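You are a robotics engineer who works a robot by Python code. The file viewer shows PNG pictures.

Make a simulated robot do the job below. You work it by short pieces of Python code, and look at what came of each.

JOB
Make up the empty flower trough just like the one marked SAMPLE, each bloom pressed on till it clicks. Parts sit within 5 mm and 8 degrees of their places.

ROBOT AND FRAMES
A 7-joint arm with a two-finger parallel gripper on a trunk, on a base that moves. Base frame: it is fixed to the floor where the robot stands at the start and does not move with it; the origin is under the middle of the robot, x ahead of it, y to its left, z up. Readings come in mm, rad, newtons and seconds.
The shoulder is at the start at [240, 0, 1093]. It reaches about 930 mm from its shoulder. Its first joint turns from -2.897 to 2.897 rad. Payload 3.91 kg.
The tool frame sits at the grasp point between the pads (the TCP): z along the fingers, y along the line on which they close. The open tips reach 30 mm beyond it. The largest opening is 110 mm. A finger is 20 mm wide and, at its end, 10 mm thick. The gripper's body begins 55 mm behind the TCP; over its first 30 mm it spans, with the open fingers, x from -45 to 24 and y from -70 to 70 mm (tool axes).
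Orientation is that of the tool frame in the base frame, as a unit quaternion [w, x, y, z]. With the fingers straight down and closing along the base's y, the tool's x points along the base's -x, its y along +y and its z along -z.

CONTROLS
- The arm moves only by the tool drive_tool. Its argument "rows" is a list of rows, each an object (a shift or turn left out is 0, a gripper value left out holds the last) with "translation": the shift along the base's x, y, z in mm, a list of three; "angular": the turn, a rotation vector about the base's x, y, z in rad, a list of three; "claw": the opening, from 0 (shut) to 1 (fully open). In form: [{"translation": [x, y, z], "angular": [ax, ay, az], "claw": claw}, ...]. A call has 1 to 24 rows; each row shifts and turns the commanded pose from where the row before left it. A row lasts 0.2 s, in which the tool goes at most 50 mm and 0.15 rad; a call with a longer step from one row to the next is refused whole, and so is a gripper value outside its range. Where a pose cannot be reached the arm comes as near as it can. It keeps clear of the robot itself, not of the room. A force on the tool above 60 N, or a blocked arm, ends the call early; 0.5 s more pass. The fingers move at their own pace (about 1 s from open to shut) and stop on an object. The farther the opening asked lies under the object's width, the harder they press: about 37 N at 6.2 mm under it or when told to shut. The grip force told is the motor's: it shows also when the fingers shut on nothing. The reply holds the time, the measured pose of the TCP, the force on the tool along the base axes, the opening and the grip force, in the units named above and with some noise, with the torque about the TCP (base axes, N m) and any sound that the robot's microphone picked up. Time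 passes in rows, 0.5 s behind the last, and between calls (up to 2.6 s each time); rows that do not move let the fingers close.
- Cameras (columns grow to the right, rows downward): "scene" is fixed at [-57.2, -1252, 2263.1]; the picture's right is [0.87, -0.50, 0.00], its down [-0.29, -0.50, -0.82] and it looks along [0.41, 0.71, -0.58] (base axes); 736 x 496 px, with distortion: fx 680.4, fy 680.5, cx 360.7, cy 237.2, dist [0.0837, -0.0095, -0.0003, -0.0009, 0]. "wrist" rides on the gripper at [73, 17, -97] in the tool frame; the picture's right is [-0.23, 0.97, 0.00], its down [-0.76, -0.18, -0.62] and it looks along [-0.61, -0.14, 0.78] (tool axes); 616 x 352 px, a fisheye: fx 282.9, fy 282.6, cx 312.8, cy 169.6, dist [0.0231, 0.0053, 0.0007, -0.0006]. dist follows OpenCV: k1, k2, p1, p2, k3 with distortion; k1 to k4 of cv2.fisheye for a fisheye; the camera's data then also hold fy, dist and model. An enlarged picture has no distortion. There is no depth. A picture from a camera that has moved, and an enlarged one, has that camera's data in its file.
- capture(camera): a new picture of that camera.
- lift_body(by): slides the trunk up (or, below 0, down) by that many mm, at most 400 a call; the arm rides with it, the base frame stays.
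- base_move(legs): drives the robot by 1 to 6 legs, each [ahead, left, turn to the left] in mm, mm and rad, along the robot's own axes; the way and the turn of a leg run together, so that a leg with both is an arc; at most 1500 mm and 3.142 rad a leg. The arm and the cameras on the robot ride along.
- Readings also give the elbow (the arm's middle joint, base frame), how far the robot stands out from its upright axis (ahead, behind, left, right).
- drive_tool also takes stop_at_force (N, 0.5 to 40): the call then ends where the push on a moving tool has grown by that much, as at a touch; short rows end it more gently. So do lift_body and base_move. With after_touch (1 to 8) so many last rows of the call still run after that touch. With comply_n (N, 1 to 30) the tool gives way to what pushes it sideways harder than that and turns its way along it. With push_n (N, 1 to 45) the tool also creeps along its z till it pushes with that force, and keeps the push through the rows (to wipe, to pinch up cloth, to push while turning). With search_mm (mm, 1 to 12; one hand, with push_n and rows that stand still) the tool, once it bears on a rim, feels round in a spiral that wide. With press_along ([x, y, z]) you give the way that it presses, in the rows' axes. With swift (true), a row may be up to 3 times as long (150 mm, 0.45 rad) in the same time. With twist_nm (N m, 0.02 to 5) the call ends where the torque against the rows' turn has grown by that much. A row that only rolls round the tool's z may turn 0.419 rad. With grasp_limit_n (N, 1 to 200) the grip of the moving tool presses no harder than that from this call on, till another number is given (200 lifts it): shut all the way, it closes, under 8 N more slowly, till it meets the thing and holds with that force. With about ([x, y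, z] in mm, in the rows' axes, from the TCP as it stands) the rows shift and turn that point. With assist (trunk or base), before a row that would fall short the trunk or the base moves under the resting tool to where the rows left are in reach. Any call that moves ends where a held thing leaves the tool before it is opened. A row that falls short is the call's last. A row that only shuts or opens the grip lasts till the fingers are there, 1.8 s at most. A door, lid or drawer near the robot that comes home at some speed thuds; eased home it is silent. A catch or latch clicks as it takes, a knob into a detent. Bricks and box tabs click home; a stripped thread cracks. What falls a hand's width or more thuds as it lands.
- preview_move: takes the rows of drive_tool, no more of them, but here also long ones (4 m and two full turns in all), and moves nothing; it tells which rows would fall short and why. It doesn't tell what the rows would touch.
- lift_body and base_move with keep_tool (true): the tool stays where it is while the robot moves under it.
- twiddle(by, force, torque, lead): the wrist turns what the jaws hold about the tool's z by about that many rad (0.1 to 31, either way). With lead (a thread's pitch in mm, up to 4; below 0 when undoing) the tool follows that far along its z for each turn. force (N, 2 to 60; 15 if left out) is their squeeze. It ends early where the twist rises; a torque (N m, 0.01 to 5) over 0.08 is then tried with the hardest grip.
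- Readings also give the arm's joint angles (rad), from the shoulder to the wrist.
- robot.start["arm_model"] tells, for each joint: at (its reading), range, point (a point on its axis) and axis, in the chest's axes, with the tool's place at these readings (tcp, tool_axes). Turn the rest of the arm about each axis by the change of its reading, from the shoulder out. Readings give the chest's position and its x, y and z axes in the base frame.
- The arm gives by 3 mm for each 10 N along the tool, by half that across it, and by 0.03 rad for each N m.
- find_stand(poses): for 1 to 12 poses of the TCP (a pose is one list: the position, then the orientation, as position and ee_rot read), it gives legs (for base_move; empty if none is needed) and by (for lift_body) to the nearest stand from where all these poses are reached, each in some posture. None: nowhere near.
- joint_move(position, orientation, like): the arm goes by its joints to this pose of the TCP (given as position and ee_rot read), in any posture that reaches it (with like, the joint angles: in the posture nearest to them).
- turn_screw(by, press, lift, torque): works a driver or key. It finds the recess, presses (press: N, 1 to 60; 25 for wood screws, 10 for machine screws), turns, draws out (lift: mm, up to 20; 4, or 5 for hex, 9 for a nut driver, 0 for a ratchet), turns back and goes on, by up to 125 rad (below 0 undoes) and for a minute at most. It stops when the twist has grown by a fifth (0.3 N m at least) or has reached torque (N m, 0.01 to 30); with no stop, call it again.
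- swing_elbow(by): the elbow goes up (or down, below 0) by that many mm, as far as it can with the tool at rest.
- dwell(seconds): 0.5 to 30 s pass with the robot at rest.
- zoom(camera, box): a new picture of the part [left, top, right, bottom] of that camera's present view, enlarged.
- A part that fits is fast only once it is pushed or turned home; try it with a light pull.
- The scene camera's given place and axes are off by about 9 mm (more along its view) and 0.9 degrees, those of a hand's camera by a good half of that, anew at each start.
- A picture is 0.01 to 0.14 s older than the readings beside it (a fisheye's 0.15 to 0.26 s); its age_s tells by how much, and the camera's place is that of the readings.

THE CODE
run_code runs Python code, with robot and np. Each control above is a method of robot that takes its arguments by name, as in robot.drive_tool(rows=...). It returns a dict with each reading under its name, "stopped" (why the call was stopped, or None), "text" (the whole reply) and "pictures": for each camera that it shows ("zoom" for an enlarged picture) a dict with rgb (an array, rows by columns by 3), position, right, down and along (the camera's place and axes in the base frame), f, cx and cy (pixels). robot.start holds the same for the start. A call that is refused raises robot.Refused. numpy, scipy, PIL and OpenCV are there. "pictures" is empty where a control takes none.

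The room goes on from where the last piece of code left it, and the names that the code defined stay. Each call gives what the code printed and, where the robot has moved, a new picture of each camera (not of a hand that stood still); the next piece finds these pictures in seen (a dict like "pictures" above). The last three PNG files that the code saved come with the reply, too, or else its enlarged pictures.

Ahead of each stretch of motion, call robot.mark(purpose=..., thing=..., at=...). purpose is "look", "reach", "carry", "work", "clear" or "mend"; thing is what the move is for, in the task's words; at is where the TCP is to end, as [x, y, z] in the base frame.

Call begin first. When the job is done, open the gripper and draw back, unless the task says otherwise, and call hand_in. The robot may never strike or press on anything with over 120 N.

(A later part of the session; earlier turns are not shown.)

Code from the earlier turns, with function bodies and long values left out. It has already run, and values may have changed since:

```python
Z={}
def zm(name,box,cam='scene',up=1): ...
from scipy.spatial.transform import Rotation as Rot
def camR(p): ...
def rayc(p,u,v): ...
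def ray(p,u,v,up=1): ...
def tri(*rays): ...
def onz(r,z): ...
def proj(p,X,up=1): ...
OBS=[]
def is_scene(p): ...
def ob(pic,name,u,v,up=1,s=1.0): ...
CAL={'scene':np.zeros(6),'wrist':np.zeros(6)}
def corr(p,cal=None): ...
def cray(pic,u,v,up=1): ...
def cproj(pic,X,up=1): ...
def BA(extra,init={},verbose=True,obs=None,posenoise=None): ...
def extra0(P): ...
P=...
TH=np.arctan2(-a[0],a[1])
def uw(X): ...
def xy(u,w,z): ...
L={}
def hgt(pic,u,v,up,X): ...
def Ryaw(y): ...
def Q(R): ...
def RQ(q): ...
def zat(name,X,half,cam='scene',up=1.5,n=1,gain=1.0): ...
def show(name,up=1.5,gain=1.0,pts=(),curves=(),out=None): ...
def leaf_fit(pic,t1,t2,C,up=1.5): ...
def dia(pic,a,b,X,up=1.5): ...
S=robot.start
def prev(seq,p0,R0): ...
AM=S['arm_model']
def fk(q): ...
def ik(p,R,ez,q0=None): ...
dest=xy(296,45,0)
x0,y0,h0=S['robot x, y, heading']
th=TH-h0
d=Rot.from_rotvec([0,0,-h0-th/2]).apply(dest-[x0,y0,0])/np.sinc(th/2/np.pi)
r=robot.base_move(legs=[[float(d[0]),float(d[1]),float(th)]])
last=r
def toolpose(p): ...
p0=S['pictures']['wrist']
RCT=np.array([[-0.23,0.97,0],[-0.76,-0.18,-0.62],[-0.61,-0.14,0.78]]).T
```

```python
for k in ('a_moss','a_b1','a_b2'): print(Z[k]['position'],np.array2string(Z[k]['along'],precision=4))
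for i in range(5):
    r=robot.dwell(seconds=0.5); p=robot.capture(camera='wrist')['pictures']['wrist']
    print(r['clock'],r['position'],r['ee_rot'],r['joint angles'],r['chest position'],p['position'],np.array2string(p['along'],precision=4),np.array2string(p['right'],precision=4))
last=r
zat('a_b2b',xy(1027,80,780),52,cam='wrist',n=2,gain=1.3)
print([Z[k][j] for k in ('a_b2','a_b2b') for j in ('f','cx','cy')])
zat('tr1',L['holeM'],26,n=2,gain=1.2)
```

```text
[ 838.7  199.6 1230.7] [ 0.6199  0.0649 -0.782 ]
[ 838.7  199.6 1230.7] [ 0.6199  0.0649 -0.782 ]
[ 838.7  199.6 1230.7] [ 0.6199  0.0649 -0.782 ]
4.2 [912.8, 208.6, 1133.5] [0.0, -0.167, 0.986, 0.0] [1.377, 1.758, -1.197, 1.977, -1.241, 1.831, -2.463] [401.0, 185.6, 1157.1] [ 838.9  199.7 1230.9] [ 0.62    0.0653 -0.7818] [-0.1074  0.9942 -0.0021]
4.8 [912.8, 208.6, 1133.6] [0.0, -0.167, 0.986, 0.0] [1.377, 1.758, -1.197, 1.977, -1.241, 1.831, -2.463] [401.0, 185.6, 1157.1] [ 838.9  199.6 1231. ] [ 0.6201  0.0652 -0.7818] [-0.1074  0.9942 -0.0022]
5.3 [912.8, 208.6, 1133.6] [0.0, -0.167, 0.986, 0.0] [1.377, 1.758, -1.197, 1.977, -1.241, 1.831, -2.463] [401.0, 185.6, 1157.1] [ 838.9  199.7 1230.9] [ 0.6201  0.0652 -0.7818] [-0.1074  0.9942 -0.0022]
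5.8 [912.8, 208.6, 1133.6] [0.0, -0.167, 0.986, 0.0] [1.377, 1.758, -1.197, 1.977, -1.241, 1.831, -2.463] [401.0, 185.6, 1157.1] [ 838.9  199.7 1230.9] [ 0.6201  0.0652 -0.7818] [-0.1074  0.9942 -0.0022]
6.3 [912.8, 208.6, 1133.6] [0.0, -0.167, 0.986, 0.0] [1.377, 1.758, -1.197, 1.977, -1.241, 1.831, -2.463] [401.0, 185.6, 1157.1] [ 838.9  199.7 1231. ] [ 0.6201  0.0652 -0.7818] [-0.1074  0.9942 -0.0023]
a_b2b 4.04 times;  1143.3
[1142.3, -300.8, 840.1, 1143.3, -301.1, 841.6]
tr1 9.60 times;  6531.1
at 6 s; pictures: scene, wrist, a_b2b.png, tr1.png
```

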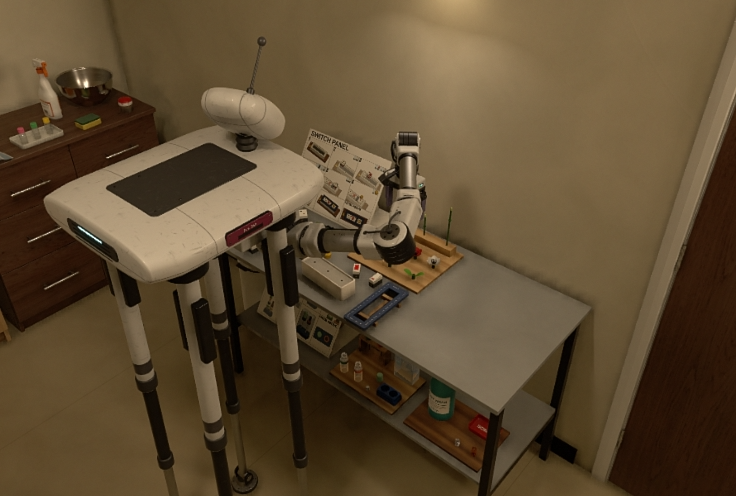

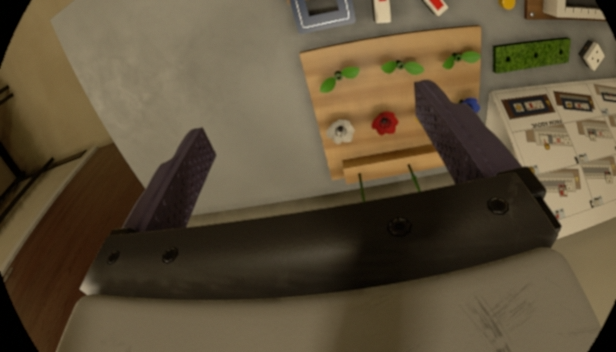

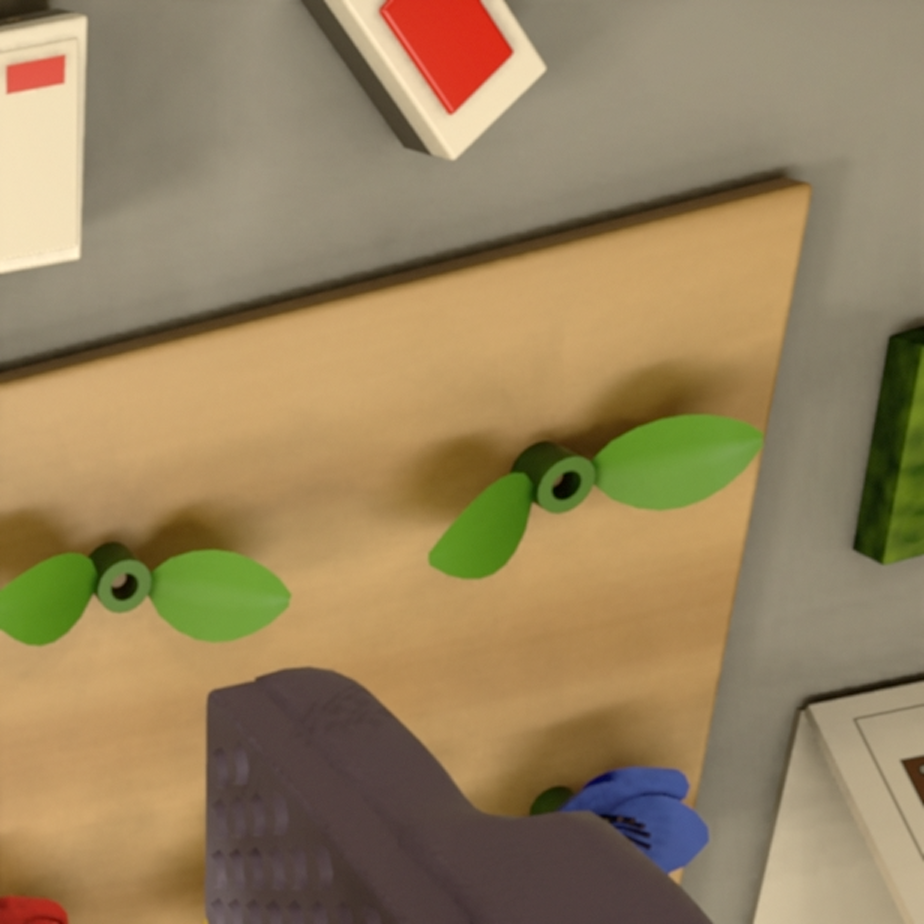

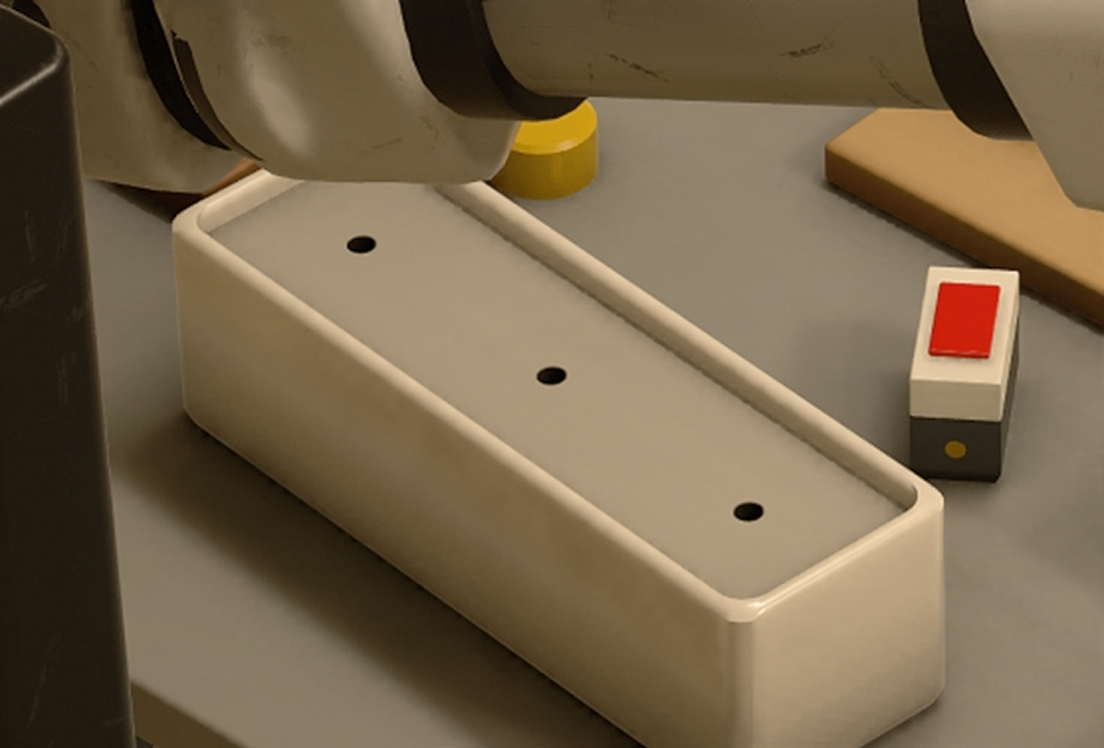

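```python
zat('a_moss',L['mossM'],46,cam='wrist',n=2,gain=1.3)
zat('a_b1',xy(1110,-50,780),72,cam='wrist',n=2,gain=1.3)
zat('sc_b',xy(950,0,780),42,n=2,gain=1.3)
```

```text
a_moss 2.52 times;  712.2
a_b1 3.76 times;  1063.0
sc_b 5.95 times;  4047.0
at 6 s; pictures: a_moss.png, a_b1.png, sc_b.png
```

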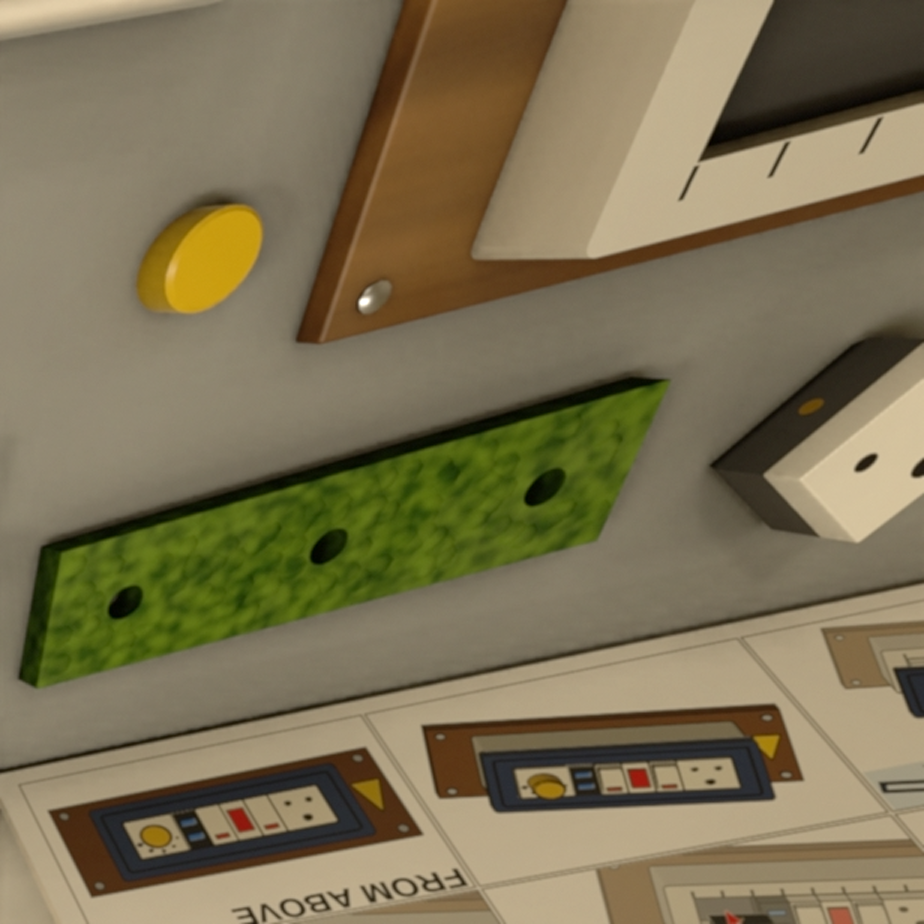

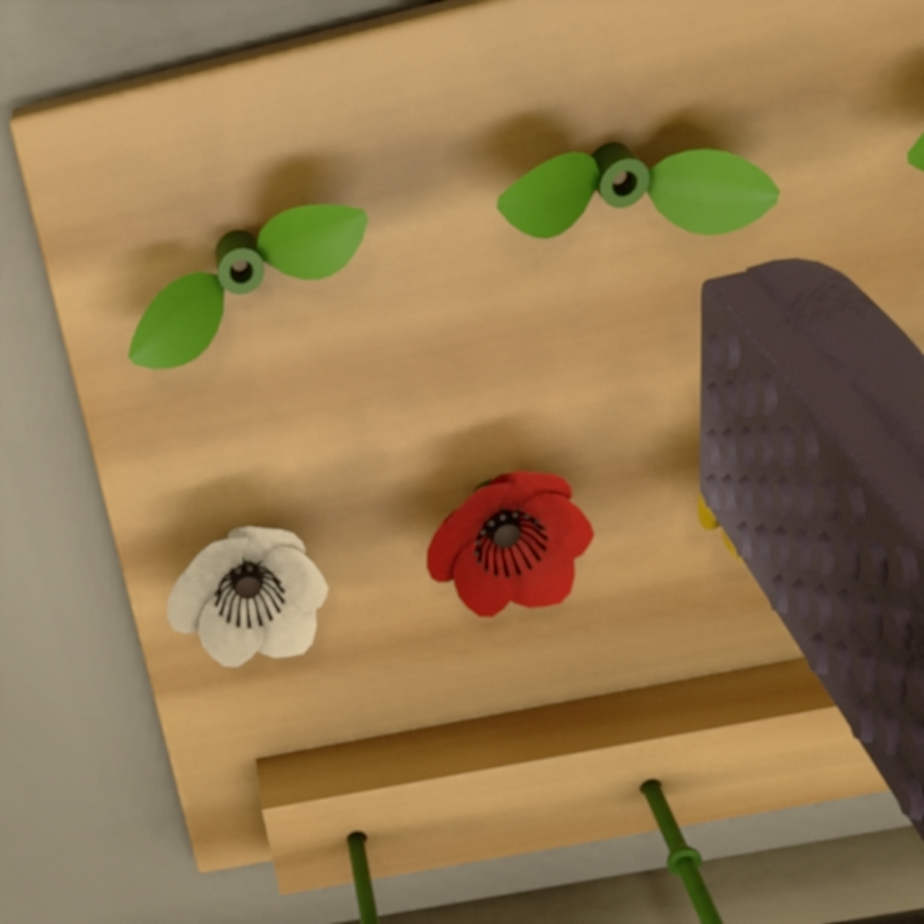

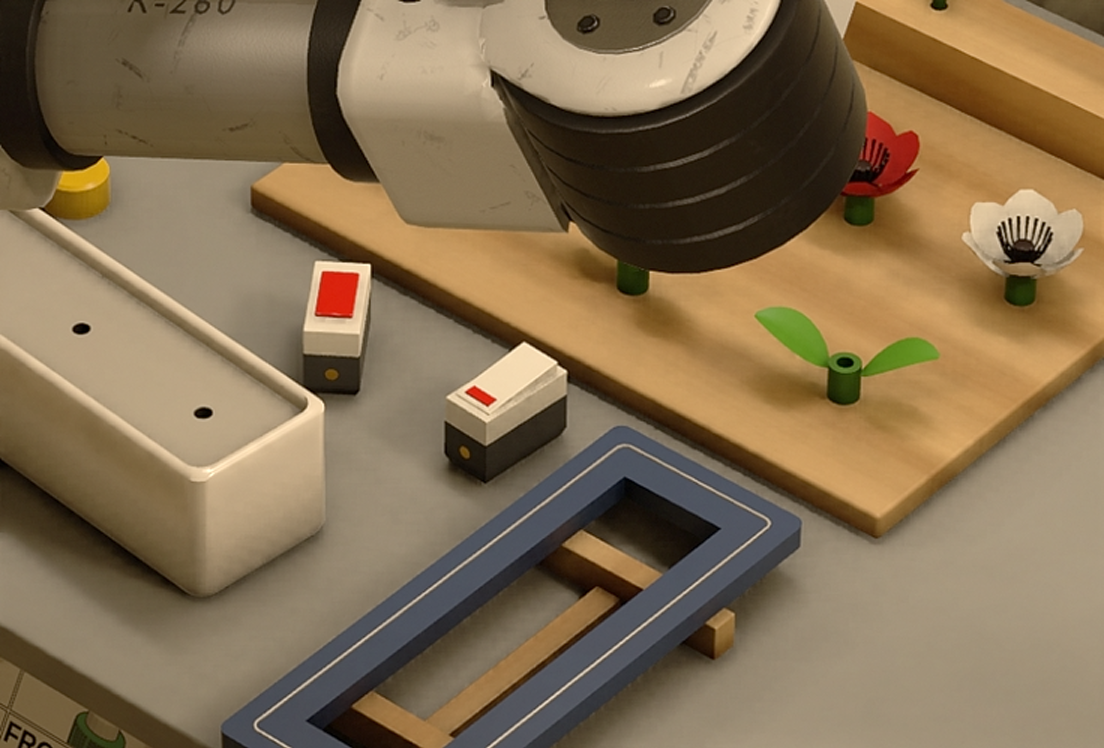

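```python
OBS[:]=[o for o in OBS if o[1] not in ('knob','rsw') and not (o[0]=='trough' and o[1] in('hL','hM','hR','mR'))]
def obs(pic,s=1.0,up=1.5,**k):
    for n,(u,v) in k.items(): ob(pic,n,u,v,up,s)
obs('tr0',hL=(361,244),hM=(551.5,376),hR=(748.5,511.5),screw1=(198.5,151),rsA=(988,357),rsB=(999,286),rsC=(939,282.5),bFL=(826,148))
obs('moss0',mL=(314,264.5),mM=(552,373.5),mR=(797.5,486),mc1=(146,276),mc2=(301,171.5),mc3=(969.5,478),mc4=(819.5,588),screw2=(348,562),cd1=(1079,291),cd2=(707.5,107),cd3=(604,67),sockdot=(36,152),mc4b=(819.5,636))
obs('a_moss',mL=(545,486.5),mM=(329,546.5),mR=(125.5,602),mc1=(670,380),mc2=(597,540),mc3=(37,688),mc4=(59,550),screw2=(375,297),cd1=(64,817),cd2=(358,758.5),cd3=(440,737),sockdot=(811,406.5),mc4b=(41,546))
obs('blooms',l3=(395,579),l3a=(226,491),l3b=(573,568),wh=(729,359),rd=(426,211),rkFR=(1002,181),rkFRb=(991,292),rkBR=(1103,106))
obs('a_b1',l3=(241,270),l3a=(367,214),l3b=(129,358),wh=(247.5,586),rd=(506,536),rkFR=(263,808),rkFRb=(257,759),rkBR=(281,893),bFR=(11,122),l2=(624,183),l2a=(780,194),l2b=(497,204))
obs('sc_b',bFR=(878,518))
obs('a_b2b',l1=(566,484),l1a=(763,440),l1b=(429,561),bFL=(811,185),rsB=(451,113),rsC=(513,53))
obs('trough',l1=(820,300),l1a=(748,248))
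def extra1(P):
    e=[x/2 for x in extra0(P)[:6]]+extra0(P)[6:]
    e+=[(P[a][2]-P['mM'][2])/.1 for a in ('mL','mR','mc1','mc2','mc3','mc4')]
    e+=[(P[a][2]-P['l3'][2])/.1 for a in ('l1','l2')]+[(P[a][2]-P['l3a'][2])/.2 for a in ('l1a','l2a')]+[(P[a][2]-P['l3b'][2])/.2 for a in ('l1b','l2b')]+[(P['wh'][2]-P['rd'][2])/.1,(P['bFL'][2]-P['bFR'][2])/.3,(P['screw1'][2]-P['screw2'][2])/.1]
    e+=[(P['mc4b'][2]-P['cFR'][2])/1,(np.linalg.norm(P['hL']-P['hR'])-np.linalg.norm(P['mL']-P['mR']))/.1]
    return e
cal,P=BA(extra1,init=P); CAL.update(cal)
print(np.linalg.norm(P['mL']-P['mR']),np.linalg.norm(P['mc1']-P['mc4']),np.linalg.norm(P['mc3']-P['mc4']))
```

```text
scene [-0.5  -0.59  0.21 -9.79  3.62 11.78] [0.23 0.23 0.27 4.51 4.35 6.41]
wrist [ 0.84 -0.52  0.22  1.36  4.87  4.52] [0.34 0.2  0.24 2.39 2.34 3.46]
bFL [863.48 491.5  768.51] sd [2.69 2.71 3.64]
bFR [968.15 190.9  768.56] sd [2.78 2.68 3.64]
cBR [1426.97 -143.3   757.11] sd [5.41 4.39 3.94]
cFL [460.35 889.08 757.12] sd [4.76 8.45 3.94]
cFR [ 884.22 -330.95  757.14] sd [3.47 2.98 3.91]
cd1 [986.52 586.84 784.81] sd [3.04 3.64 4.24]
cd2 [950.08 692.71 784.8 ] sd [2.97 3.78 4.18]
cd3 [938.78 721.56 782.85] sd [2.95 3.76 4.15]
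fing [ 620.79 -212.95 1039.14] sd [2.23 2.44 2.57]
fing2 [ 639.05 -212.86 1038.25] sd [2.21 2.43 2.56]
hL [720.75 462.09 812.63] sd [3.67 5.28 5.6 ]
hM [736.82 393.86 812.63] sd [3.65 5.31 5.61]
hR [752.97 326.25 812.62] sd [3.68 5.11 5.61]
l1 [927.33 455.87 786.2 ] sd [2.71 2.74 3.65]
l1a [911.19 489.91 798.27] sd [2.69 2.75 3.64]
l1b [944.9  423.54 799.65] sd [2.7  2.74 3.65]
l2 [961.87 357.02 786.2 ] sd [2.73 2.71 3.65]
l2a [957.16 394.52 798.27] sd [2.72 2.73 3.64]
l2b [967.07 320.68 799.65] sd [2.72 2.7  3.65]
l3 [996.13 257.95 786.2 ] sd [2.78 2.72 3.65]
l3a [973.45 287.44 798.27] sd [2.73 2.69 3.63]
l3b [1019.72  228.91  799.65] sd [2.81 2.76 3.65]
legBRfoot [1370.84 -146.57    0.  ] sd [5.68 5.4  1.  ]
legBRtop [1371.02 -146.8   697.98] sd [5.68 5.42 4.32]
legFRlow [ 923.47 -302.57  307.77] sd [ 7.26  6.64 11.85]
legFRtop [ 923.27 -302.36  687.24] sd [7.27 6.52 9.79]
mL [852.63 699.08 771.52] sd [2.82 3.   3.8 ]
mM [879.13 634.59 771.52] sd [2.79 2.94 3.8 ]
mR [905.53 569.89 771.53] sd [2.77 2.9  3.8 ]
mc1 [818.2  714.12 771.51] sd [2.81 2.98 3.8 ]
mc2 [866.78 733.72 771.53] sd [2.87 3.1  3.8 ]
mc3 [939.69 553.81 771.52] sd [2.81 2.94 3.8 ]
mc4 [891.31 533.99 771.53] sd [2.73 2.83 3.8 ]
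mc4b [891.93 535.67 757.57] sd [2.74 2.99 3.84]
rd [1064.63  350.22  795.55] sd [2.9  2.89 3.79]
rkBR [1211.72  307.09  796.7 ] sd [3.29 3.17 4.05]
rkFR [1174.8   293.9   798.38] sd [3.18 3.08 3.97]
rkFRb [1175.09  294.38  768.25] sd [3.21 3.09 4.01]
rsA [740.55 189.71 956.48] sd [1.92 1.55 1.75]
rsB [858.11 393.75 792.24] sd [2.62 2.59 3.61]
rsC [846.68 402.52 791.75] sd [2.62 2.58 3.61]
s1h [1109.89  504.93  808.51] sd [5.48 7.64 7.08]
s1t [1124.22  517.37  920.52] sd [4.05 5.43 5.23]
s2t [1154.45  426.77  883.17] sd [4.7  6.06 5.92]
screw1 [724.9  565.21 771.68] sd [2.67 2.83 3.78]
screw2 [807.7  593.9  771.68] sd [2.73 2.86 3.78]
sockdot [820.15 775.4  768.28] sd [2.88 3.28 3.94]
wh [1090.72  274.77  795.55] sd [2.95 2.89 3.79]
rms 0.3818283698427646 []
pose dev max [0.65 0.46 0.73 0.14 0.25 0.12] extra [ 0.56 -0.12  0.21 -0.02 -0.09 -0.08  0.   -0.18  0.24  0.2  -0.21  0.05  0.05 -0.03  0.04 -0.5   0.   -0.   -0.03  0.04 -0.08  0.05 -0.06  0.1  -0.    0.
  0.02  0.    0.    0.    0.01 -0.15  0.    0.43  0.04]
139.6066721781767 194.40124843697126 52.28852828807504
at 6 s; pictures: none, as the robot has not moved
```

```python
from scipy.interpolate import CubicSpline
st={'p':np.array(last['position']),'R':RQ(last['ee_rot']),'claw':1.0}
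def upd(r,quiet=False):
    global last
    last=r; st['p']=np.array(r['position']); st['R']=RQ(r['ee_rot'])
    if not quiet:
        skip=('trunk travel','robot x','stands out','chest axes')
        print(' | '.join(l for l in r['text'].split('\n') if not l.startswith(skip)))
    return r
def fl(v): return [float(x) for x in v]
def path_pts(pts,rad):
    pts=[np.array(p,float) for p in pts]; out=[pts[0]]
    for a,b,c in zip(pts,pts[1:],pts[2:]):
        la,lc=np.linalg.norm(b-a),np.linalg.norm(c-b)
        ra=min(rad,la*(.9 if a is pts[0] else .5));rc=min(rad,lc*(.9 if c is pts[-1] else .5))
        A=b+(a-b)/la*ra;C=b+(c-b)/lc*rc
        out+=[(1-t)**2*A+2*t*(1-t)*b+t*t*C for t in np.linspace(0,1,15)]
    out.append(pts[-1]); out=np.array(out)
    return out,np.r_[0,np.cumsum(np.linalg.norm(np.diff(out,axis=0),axis=1)+1e-9)]
def mkrows(way,R=None,claw=None,step=36,rad=50,nmin=3,hold=1,rs=(0,1),cs=(0,.7),p0=None,R0=None):
    p0=st['p'] if p0 is None else p0; R0=st['R'] if R0 is None else R0
    way=[way] if np.ndim(way)==1 else way
    pts,s=path_pts([p0]+list(way),rad)
    rv=np.zeros(3) if R is None else (R*R0.inv()).as_rotvec()
    n=int(min(24-hold,max(nmin,np.ceil(1.5*s[-1]/step),np.ceil(1.5*np.linalg.norm(rv)/0.135/(rs[1]-rs[0])))))
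    t=np.linspace(0,1,n+1); sm=lambda t:(lambda x:3*x*x-2*x**3)(np.clip(t,0,1))
    X=np.array([np.interp(sm(t)*s[-1],s,pts[:,i]) for i in range(3)]).T
    a=sm((t-rs[0])/(rs[1]-rs[0])); rows=[]
    for i in range(n):
        row={'translation':fl(X[i+1]-X[i]),'angular':fl(rv*(a[i+1]-a[i]))}
        if claw is not None and t[i]>=cs[0]: row['claw']=float(claw)
        rows.append(row)
    return rows+[{'translation':[0,0,0]}]*hold
def go(way,R=None,claw=None,opts={},**k):
    r=robot.drive_tool(rows=mkrows(way,R,claw,**k),**opts)
    if claw is not None: st['claw']=claw
    return upd(r)
a=P['mL']-P['mR']; yaw_moss=np.arctan2(a[1],a[0])-np.pi; print(np.degrees(yaw_moss-TH))
tgt=np.r_[P['mM'][:2],870]
robot.mark(purpose='reach',thing='moss mat',at=fl(np.r_[P['mM'][:2],794]))
go([tgt+[0,0,90],tgt],Ryaw(yaw_moss),claw=0.7,rad=90,hold=2)
```

```text
-87.34589486562997
clock: 11.1 | position: [878.9, 634.1, 868.4] | ee_rot: [-0.002, 0.557, 0.83, 0.0] | wrist_force: [0.1, -0.4, 0.2] | mean force: [0.23, 0.04, -0.4] | ft_torque: [0.02, -0.02, 0.0] | opening: 76.8 | gripper_force: 0.1 | joint angles: [0.243, 1.646, -1.866, 1.52, -1.473, 1.279, -0.37] | elbow: [849.6, 284.7, 1174.2] | joints allow a turn about the tool's z of: [3.665, -2.618] | chest position: [402.3, 186.9, 1157.8]
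at 11 s; pictures: scene, wrist
```

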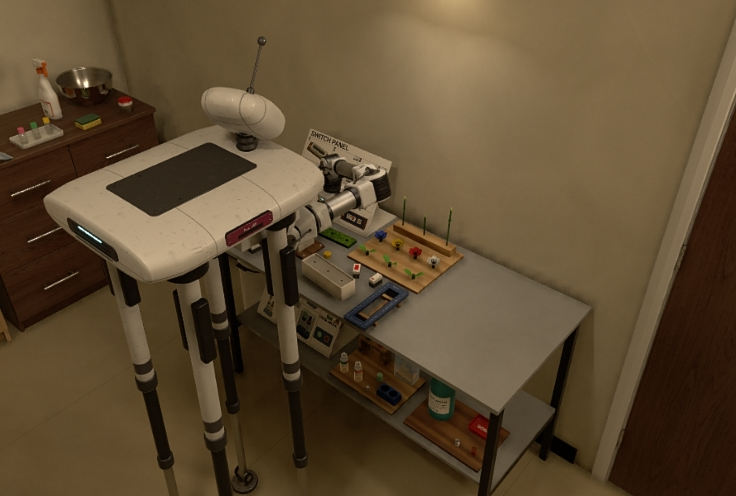

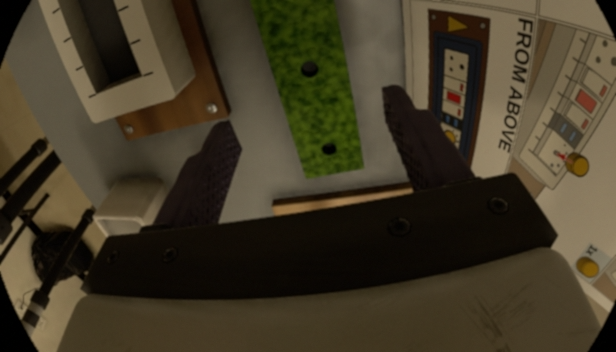

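```python
def camintool():
    p=robot.capture(camera='wrist')['pictures']['wrist']
    return st['R'].inv().apply(p['position']-st['p']), st['R'].as_matrix().T@camR(p)
a,b=camintool();print(a);print(np.array2string(b,precision=4))
def zb(name,box,cam='wrist',n=2,gain=1.4,up=1.5):
    ims=[]
    for i in range(n):
        r=robot.zoom(camera=cam,box=fl(box)); p=r['pictures']['zoom']; ims.append(p['rgb'].astype(float))
    p=dict(p); p['rgb']=np.mean(ims,0); Z[name]=p; show(name,up,gain); print(name,r['text'][:12],p['f']); return p
zb('b_moss',[200,0,420,190])
zb('b_card',[380,0,520,150])
zb('b_left',[90,80,250,240])
```

```text
[ 71.18  17.56 -98.3 ]
[[-0.2291 -0.761  -0.6069]
 [ 0.9734 -0.1803 -0.1414]
 [-0.0019 -0.6232  0.7821]]
b_moss 2.35 times;  664.4
b_card 2.78 times;  785.7
b_left 2.74 times;  774.2
at 11 s; pictures: b_moss.png, b_card.png, b_left.png
```

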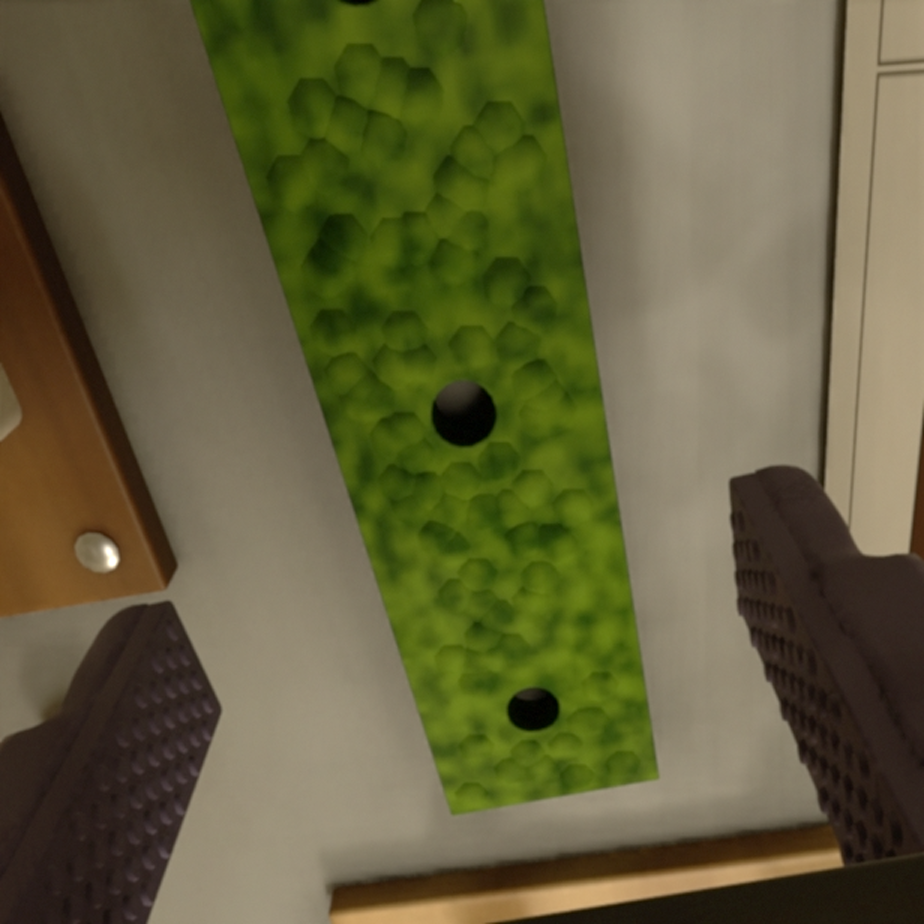

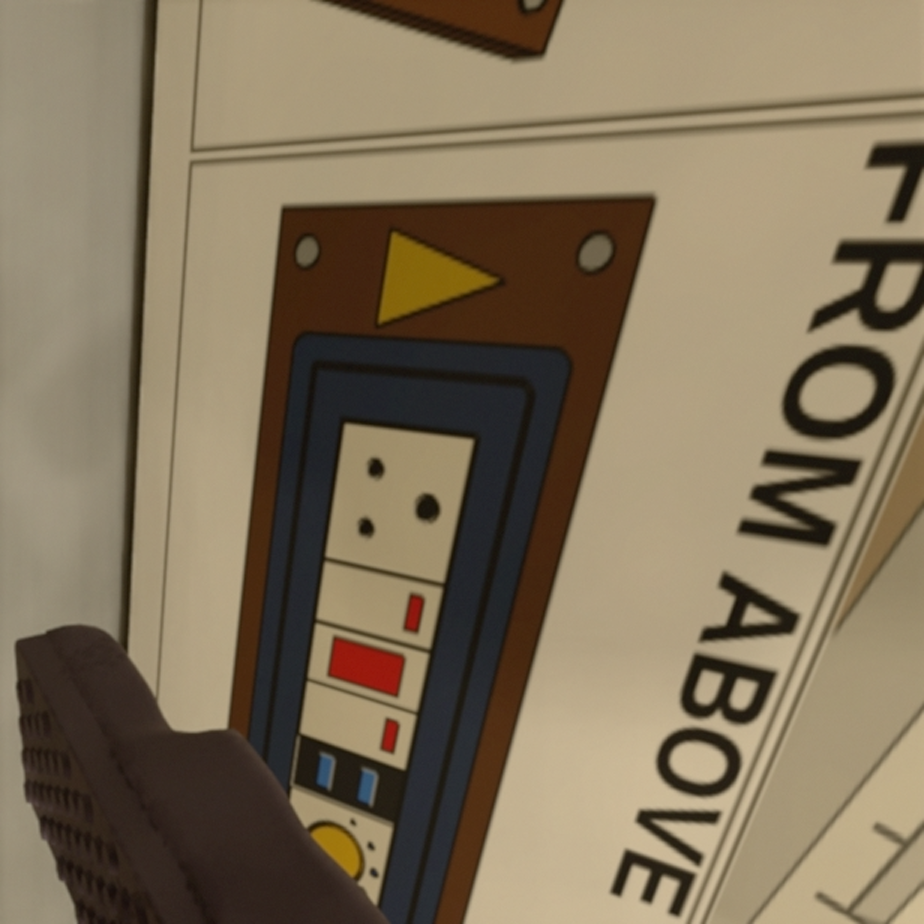

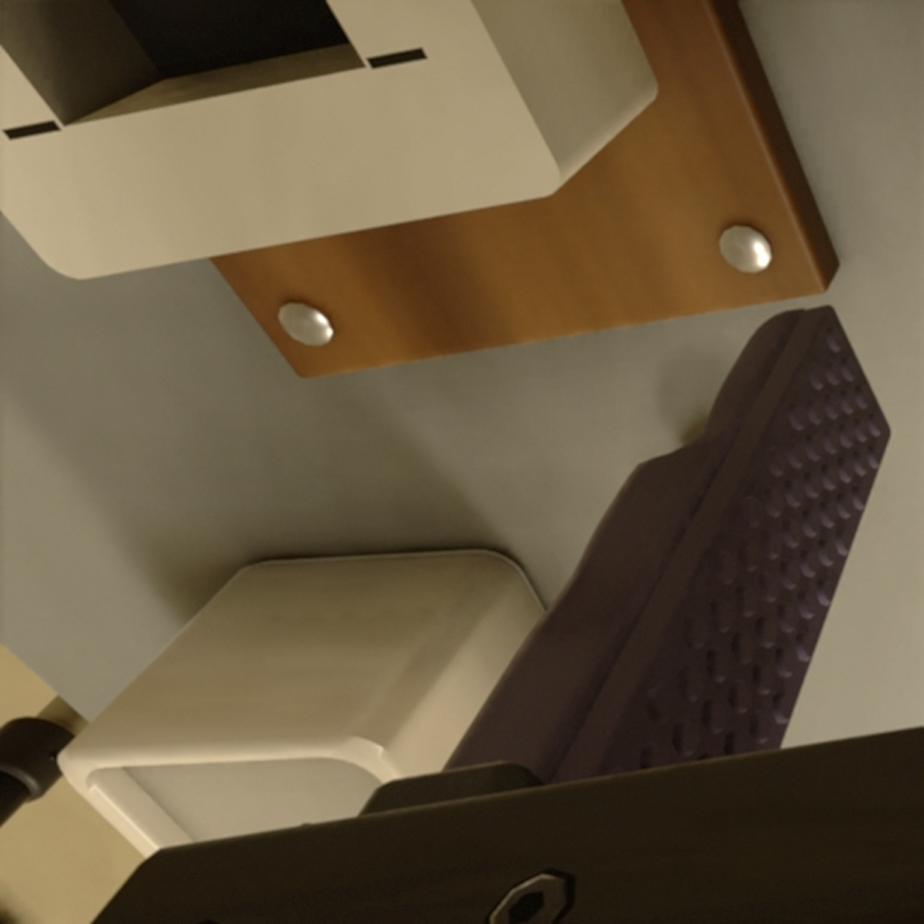

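```python
zat('sc_l1',xy(1075,110,785),17,n=3,gain=1.3)
zat('sc_l2',xy(1075,10,785),17,n=3,gain=1.3)
zb('b_moss2',[170,0,400,60])
```

```text
sc_l1 14.68 times; 9987.0
sc_l2 14.68 times; 9987.0
b_moss2 2.21 times;  624.5
at 11 s; pictures: sc_l1.png, sc_l2.png, b_moss2.png
```

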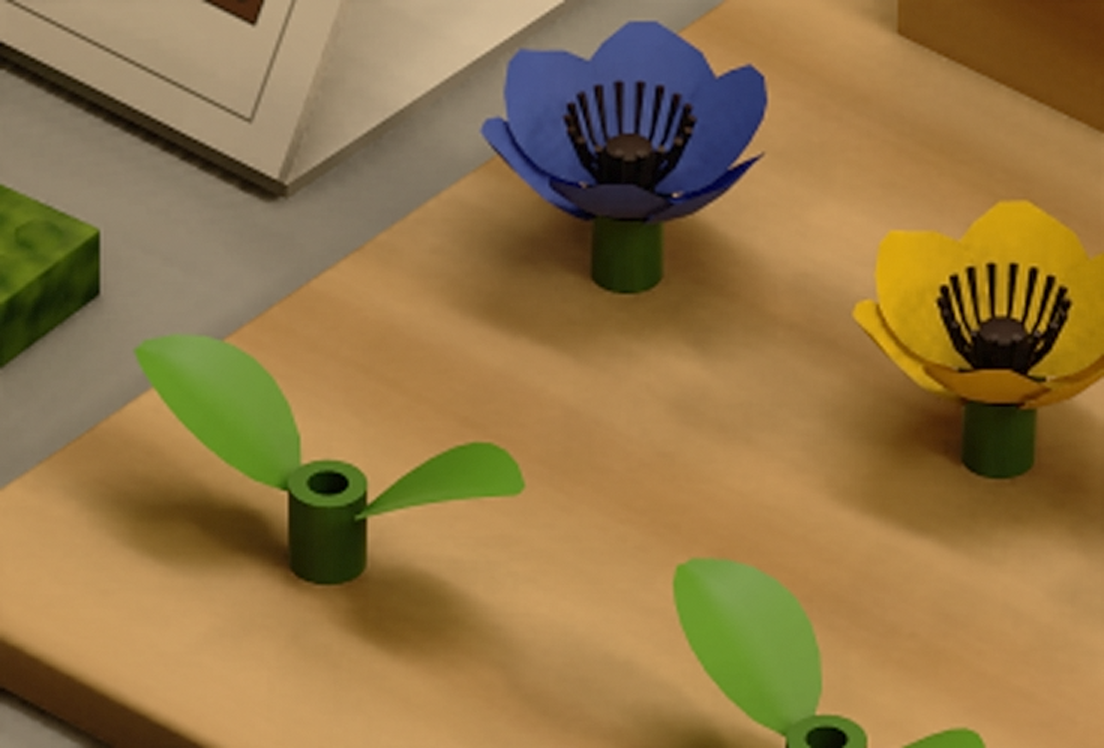

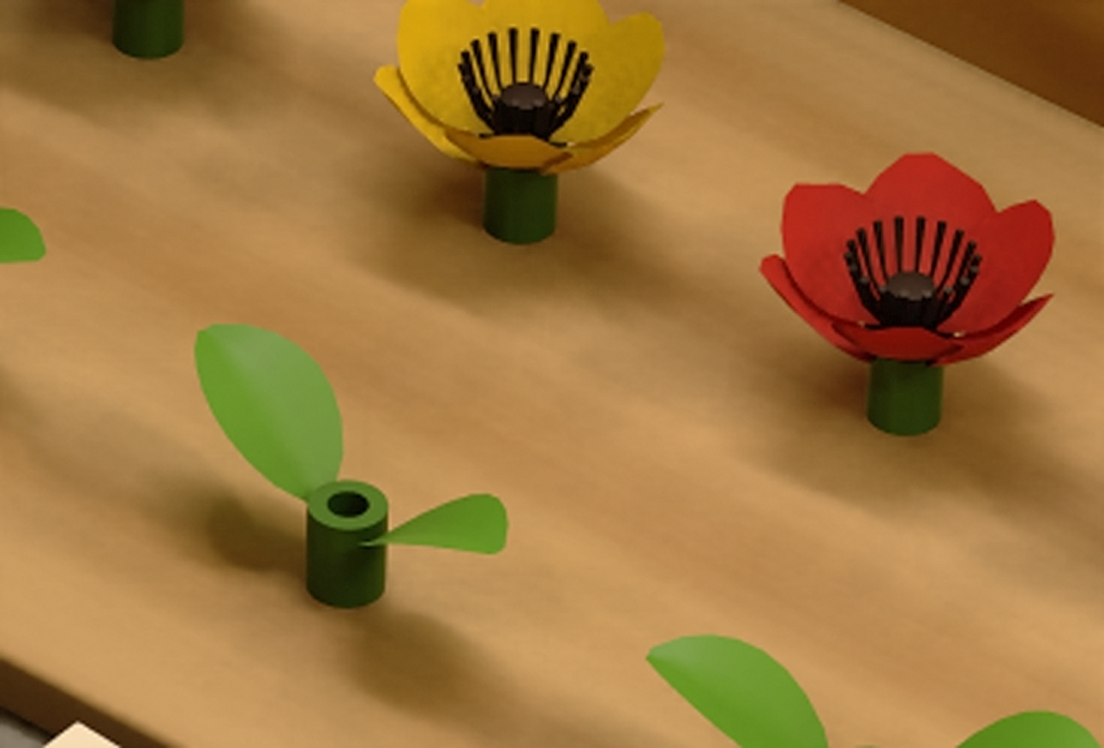

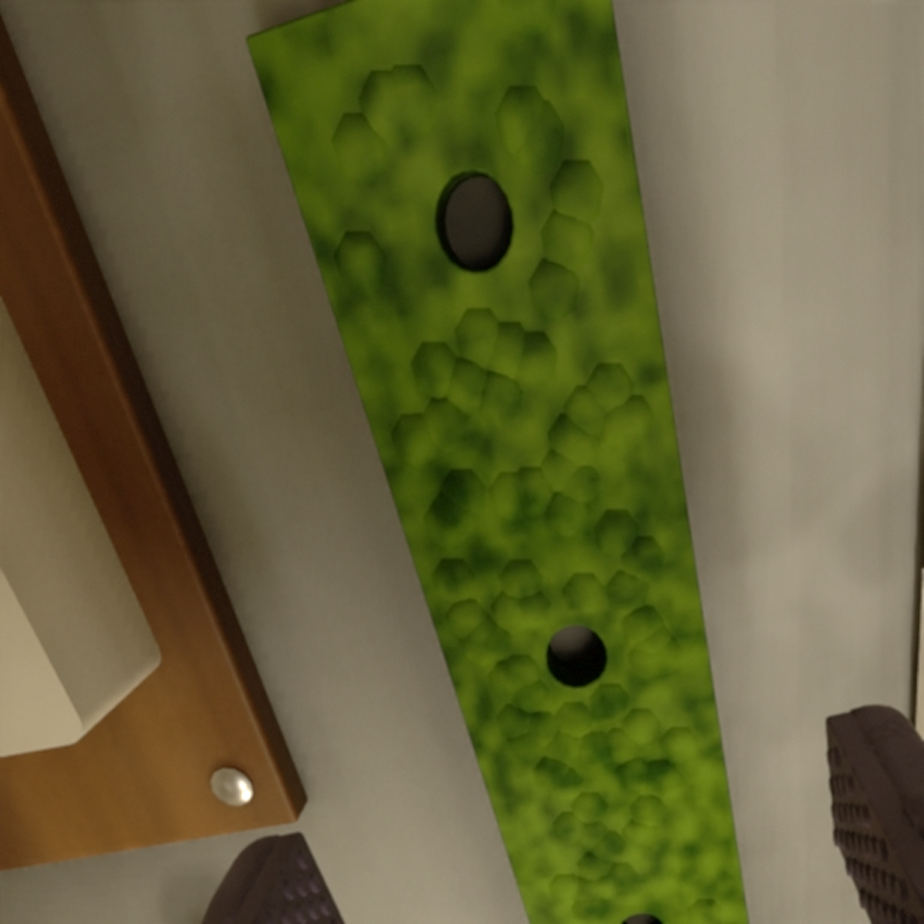

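```python
OBS[:]=[o for o in OBS if o[1] not in ('rsA',) and not (o[0]=='trough' and o[1] in('l1','l1a'))]
obs('b_moss',mM=(464,413.5),mR=(533.5,709.5),mc3=(659.5,778.5),mc4=(452,814))
obs('b_moss2',mL=(474.5,223),mc1=(246.5,38.5))
obs('b_card',cd2=(307,251.5),cd4=(595.5,252),cd5=(427,508))
obs('a_moss',cd4=(403.5,829),cd5=(308,817))
obs('moss0',cd5=(833.5,60))
obs('b_left',screw1=(306,324),screw2=(745.5,249))
obs('sc_l1',l1=(328,483),l1a=(135,350),l1b=(524,490),bl=(631,146))
obs('sc_l2',l2=(348,504),l2a=(199,331))
cal,P=BA(extra1,init=P); CAL.update(cal)
print(np.linalg.norm(P['mL']-P['mR']),np.linalg.norm(P['mc1']-P['mc4']),np.linalg.norm(P['mc3']-P['mc4']))
PCT=np.array([72.7,16.9,-97.3]); al=np.array([-0.6068,-0.1413,0.7822]);al/=np.linalg.norm(al); rt=np.cross([0,0,-1],al);rt/=np.linalg.norm(rt); RCT=np.array([rt,np.cross(al,rt),al]).T; print(RCT)
def hpose(pic):
    t,R=toolpose(Z[pic] if isinstance(pic,str) else pic); return t,Rot.from_matrix(R)
def hray(pic,u,v,up=1.5):
    t,R=hpose(pic);o,d=cray(pic,u,v,up);return R.inv().apply(o-t),R.inv().apply(d)
def ony(r,y): o,d=r;return o+d*(y-o[1])/d[1]
for n,pic,uv,y in [('R near','b_moss',(731,479),38.4),('R far','b_moss',(737,612),38.4),('L near','b_moss',(171,601),-38.4),('L far','b_moss',(221,711),-38.4),('R near','a_b1',(704,281),55),('R far','a_b1',(701,490),55)]:
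    r=hray(pic,*uv);print(n,pic,ony(r,y),onz(r,30))
```

```text
scene [ -0.42  -0.55   0.13 -10.69   4.84  13.63] [0.18 0.16 0.19 3.77 3.62 5.08]
wrist [ 0.73 -0.29  0.05  3.62  5.44  7.4 ] [0.24 0.12 0.16 0.84 2.01 2.72]
bFL [865.2  494.48 766.94] sd [0.76 0.88 3.06]
bFR [970.43 194.09 766.96] sd [0.92 0.71 3.06]
bl [998.3  477.84 816.03] sd [0.86 1.38 2.11]
cBR [1429.51 -140.26  755.83] sd [3.72 2.73 3.31]
cFL [461.98 892.14 755.83] sd [4.15 7.99 3.31]
cFR [ 886.99 -328.18  755.86] sd [1.86 1.5  3.27]
cd1 [987.77 589.14 784.26] sd [1.29 2.24 3.67]
cd2 [950.57 692.73 786.08] sd [0.7  0.96 3.17]
cd3 [939.62 723.02 782.89] sd [1.11 2.28 3.49]
cd4 [967.52 698.37 817.01] sd [0.72 0.99 3.14]
cd5 [970.37 669.37 805.58] sd [0.67 0.94 3.15]
fing [ 620.87 -212.53 1039.54] sd [1.96 2.3  2.55]
fing2 [ 639.12 -212.43 1038.66] sd [1.94 2.28 2.52]
hL [723.19 466.8  809.4 ] sd [2.16 4.27 4.94]
hM [739.34 398.65 809.39] sd [2.14 4.37 4.94]
hR [755.58 331.01 809.38] sd [2.2  4.23 4.95]
l1 [929.28 459.   784.5 ] sd [0.73 0.74 3.06]
l1a [912.75 493.24 796.06] sd [0.74 0.78 3.06]
l1b [947.02 426.52 797.59] sd [0.74 0.75 3.08]
l2 [963.93 360.07 784.49] sd [0.76 0.67 3.06]
l2a [959.08 398.04 796.11] sd [0.75 0.7  3.06]
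l2b [969.25 323.95 797.61] sd [0.82 0.68 3.08]
l3 [998.29 261.21 784.5 ] sd [0.83 0.67 3.06]
l3a [975.76 290.93 796.1 ] sd [0.8  0.67 3.05]
l3b [1022.09  232.35  797.61] sd [0.86 0.69 3.08]
legBRfoot [1372.81 -144.3    -0.  ] sd [4.55 3.78 1.  ]
legBRtop [1372.97 -144.51  697.31] sd [4.58 3.84 4.13]
legFRlow [ 924.74 -300.92  307.97] sd [ 6.84  5.48 11.73]
legFRtop [ 924.52 -300.69  686.83] sd [6.86 5.35 9.53]
mL [854.08 701.34 770.63] sd [0.83 1.02 3.09]
mM [880.42 636.81 770.62] sd [0.76 0.94 3.09]
mR [906.75 572.07 770.65] sd [0.71 0.84 3.09]
mc1 [819.64 716.75 770.6 ] sd [0.89 1.06 3.09]
mc2 [868.05 736.22 770.63] sd [0.87 1.19 3.09]
mc3 [941.17 556.56 770.6 ] sd [0.67 0.81 3.09]
mc4 [892.67 536.81 770.6 ] sd [0.72 0.83 3.09]
mc4b [893.53 538.46 756.38] sd [0.86 1.32 3.21]
rd [1066.83  353.7   793.8 ] sd [0.86 0.76 3.21]
rkBR [1214.48  311.    794.7 ] sd [1.23 0.95 3.46]
rkFR [1177.39  297.66  796.45] sd [1.12 0.89 3.39]
rkFRb [1177.73  298.17  766.27] sd [1.13 0.9  3.41]
rsB [859.98 396.66 790.67] sd [0.78 0.77 3.04]
rsC [848.53 405.4  790.18] sd [0.78 0.79 3.03]
s1h [1111.7   507.99  807.42] sd [4.83 6.99 6.53]
s1t [1125.82  520.29  919.63] sd [3.01 4.28 4.55]
s2t [1156.32  429.88  882.07] sd [3.88 5.11 5.29]
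screw1 [726.02 567.78 770.7 ] sd [0.96 1.07 3.02]
screw2 [808.97 596.32 770.7 ] sd [0.83 0.95 3.02]
sockdot [821.27 777.33 767.73] sd [1.   1.7  3.23]
wh [1093.02  278.24  793.8 ] sd [0.92 0.74 3.21]
rms 0.4646756840608469 []
pose dev max [0.73 0.53 1.07 0.14 0.3  0.15] extra [ 0.59  0.02  0.35  0.01  0.06  0.05 -0.   -0.16  0.21  0.21 -0.22  0.06  0.06 -0.1   0.11 -0.56 -0.03 -0.    0.08  0.28 -0.23  0.09 -0.21 -0.23  0.05 -0.04
 -0.23  0.04 -0.12  0.    0.   -0.04 -0.01  0.52  0.1 ]
139.59311298285766 194.19516317632588 52.36875440200509
[[-0.23 -0.76 -0.61]
 [ 0.97 -0.18 -0.14]
 [ 0.   -0.62  0.78]]
R near b_moss [10.49 38.4  25.65] [ 8.59 39.12 30.  ]
R far b_moss [-10.55  38.4   29.32] [-10.96  38.51  30.  ]
L near b_moss [  8.6  -38.4   30.38] [  8.76 -38.23  30.  ]
L far b_moss [-10.03 -38.4   29.79] [-10.15 -38.49  30.  ]
R near a_b1 [ 8.93 55.   29.44] [ 8.68 55.16 30.  ]
R far a_b1 [-9.92 55.   30.13] [-9.85 54.96 30.  ]
at 11 s; pictures: none, as the robot has not moved
```

```python
def H():
    return hpose(robot.capture(camera='wrist')['pictures']['wrist'])
def sync(show=True):
    st['p'],st['R']=H()
    if show:
        zz=st['R'].apply([0,0,-1]); xx=st['R'].apply([-1,0,0])
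        print('H',st['p'],'uw',uw(st['p']),'yaw(b)',round(np.degrees(np.arctan2(xx[1],xx[0])-TH),2),'tilt mrad',zz[:2]*1000)
def go(way,R=None,claw=None,opts={},**k):
    r=robot.drive_tool(rows=mkrows(way,R,claw,**k),**opts)
    if claw is not None: st['claw']=claw
    upd(r); sync(); return r
def rows_do(rows,**o):
    r=robot.drive_tool(rows=rows,**o); upd(r); sync(); return r
sync()
a=P['mL']-P['mR']; yaw_moss=np.arctan2(a[1],a[0])-np.pi
tgt=np.r_[P['mM'][:2],793.3]; print(tgt,np.degrees(yaw_moss-TH))
go(tgt,Ryaw(yaw_moss),step=22)
```

```text
H [880.09 632.92 869.41] uw [1041.49  300.75  869.41] yaw(b) -87.48 tilt mrad [ 1.47 -2.37]
[880.42 636.81 793.3 ] -87.44917739909647
clock: 12.7 | position: [880.0, 637.5, 802.2] | ee_rot: [0.007, 0.559, 0.829, 0.008] | wrist_force: [-2.7, -6.6, 19.6] | ft_torque: [0.2, -0.56, -0.11] | opening: 76.2 | gripper_force: 0.0 | joint angles: [0.199, 1.552, -1.948, 1.456, -1.567, 1.19, -0.356] | elbow: [848.7, 301.1, 1139.5] | joints allow a turn about the tool's z of: [3.316, -2.618] | chest position: [401.2, 184.4, 1157.4]
H [878.99 636.69 803.  ] uw [1041.72  304.68  803.  ] yaw(b) -87.57 tilt mrad [-21.25  -6.37]
at 13 s; pictures: scene, wrist
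```

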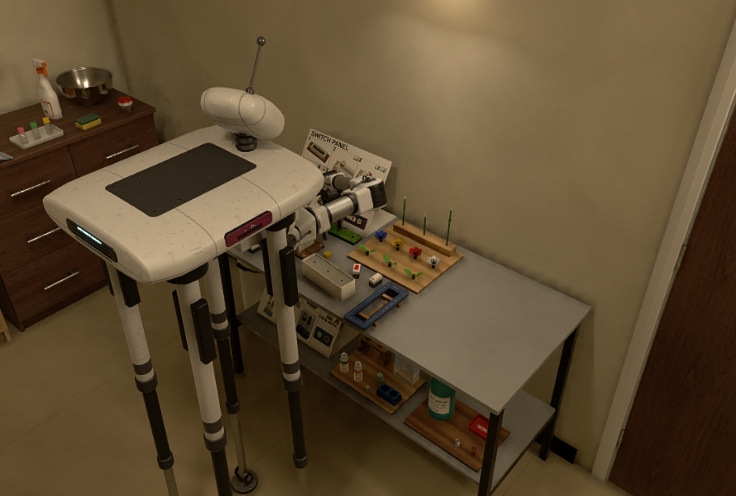

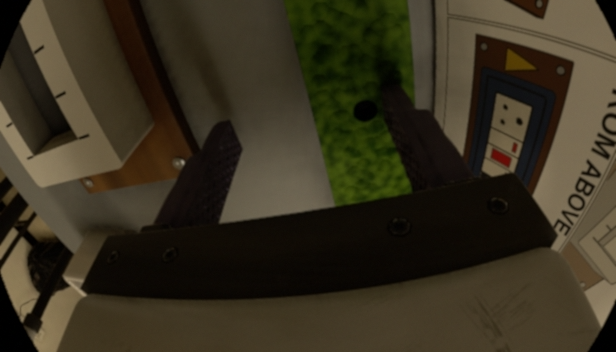

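```python
zb('c_moss',[160,0,520,220],gain=2)
show('c_moss',1.5,2,pts=[P[k] for k in ('mL','mM','mR','mc1','mc2','mc3','mc4','screw1','screw2','cd2','cd4','cd5','cd3')])
zat('sc_m',P['mM'],22,n=2,gain=1.6)
show('sc_m',1.5,1.6,pts=[P[k] for k in ('mL','mM','mR','mc1','mc2','mc3','mc4','screw1','screw2','cd2','cd4','cd5','cd1')])
zb('sc_all',[290,190,470,320],cam='scene')
show('sc_all',1.5,1.4,pts=[P[k] for k in ('hL','hM','hR','l1','l2','l3','wh','rd','rkFR')])
```

```text
c_moss 1.28 times;  360.9
sc_m 11.35 times; 7719.8
sc_all 3.84 times;  2615.8
at 13 s; pictures: c_moss.png, sc_m.png, sc_all.png
```

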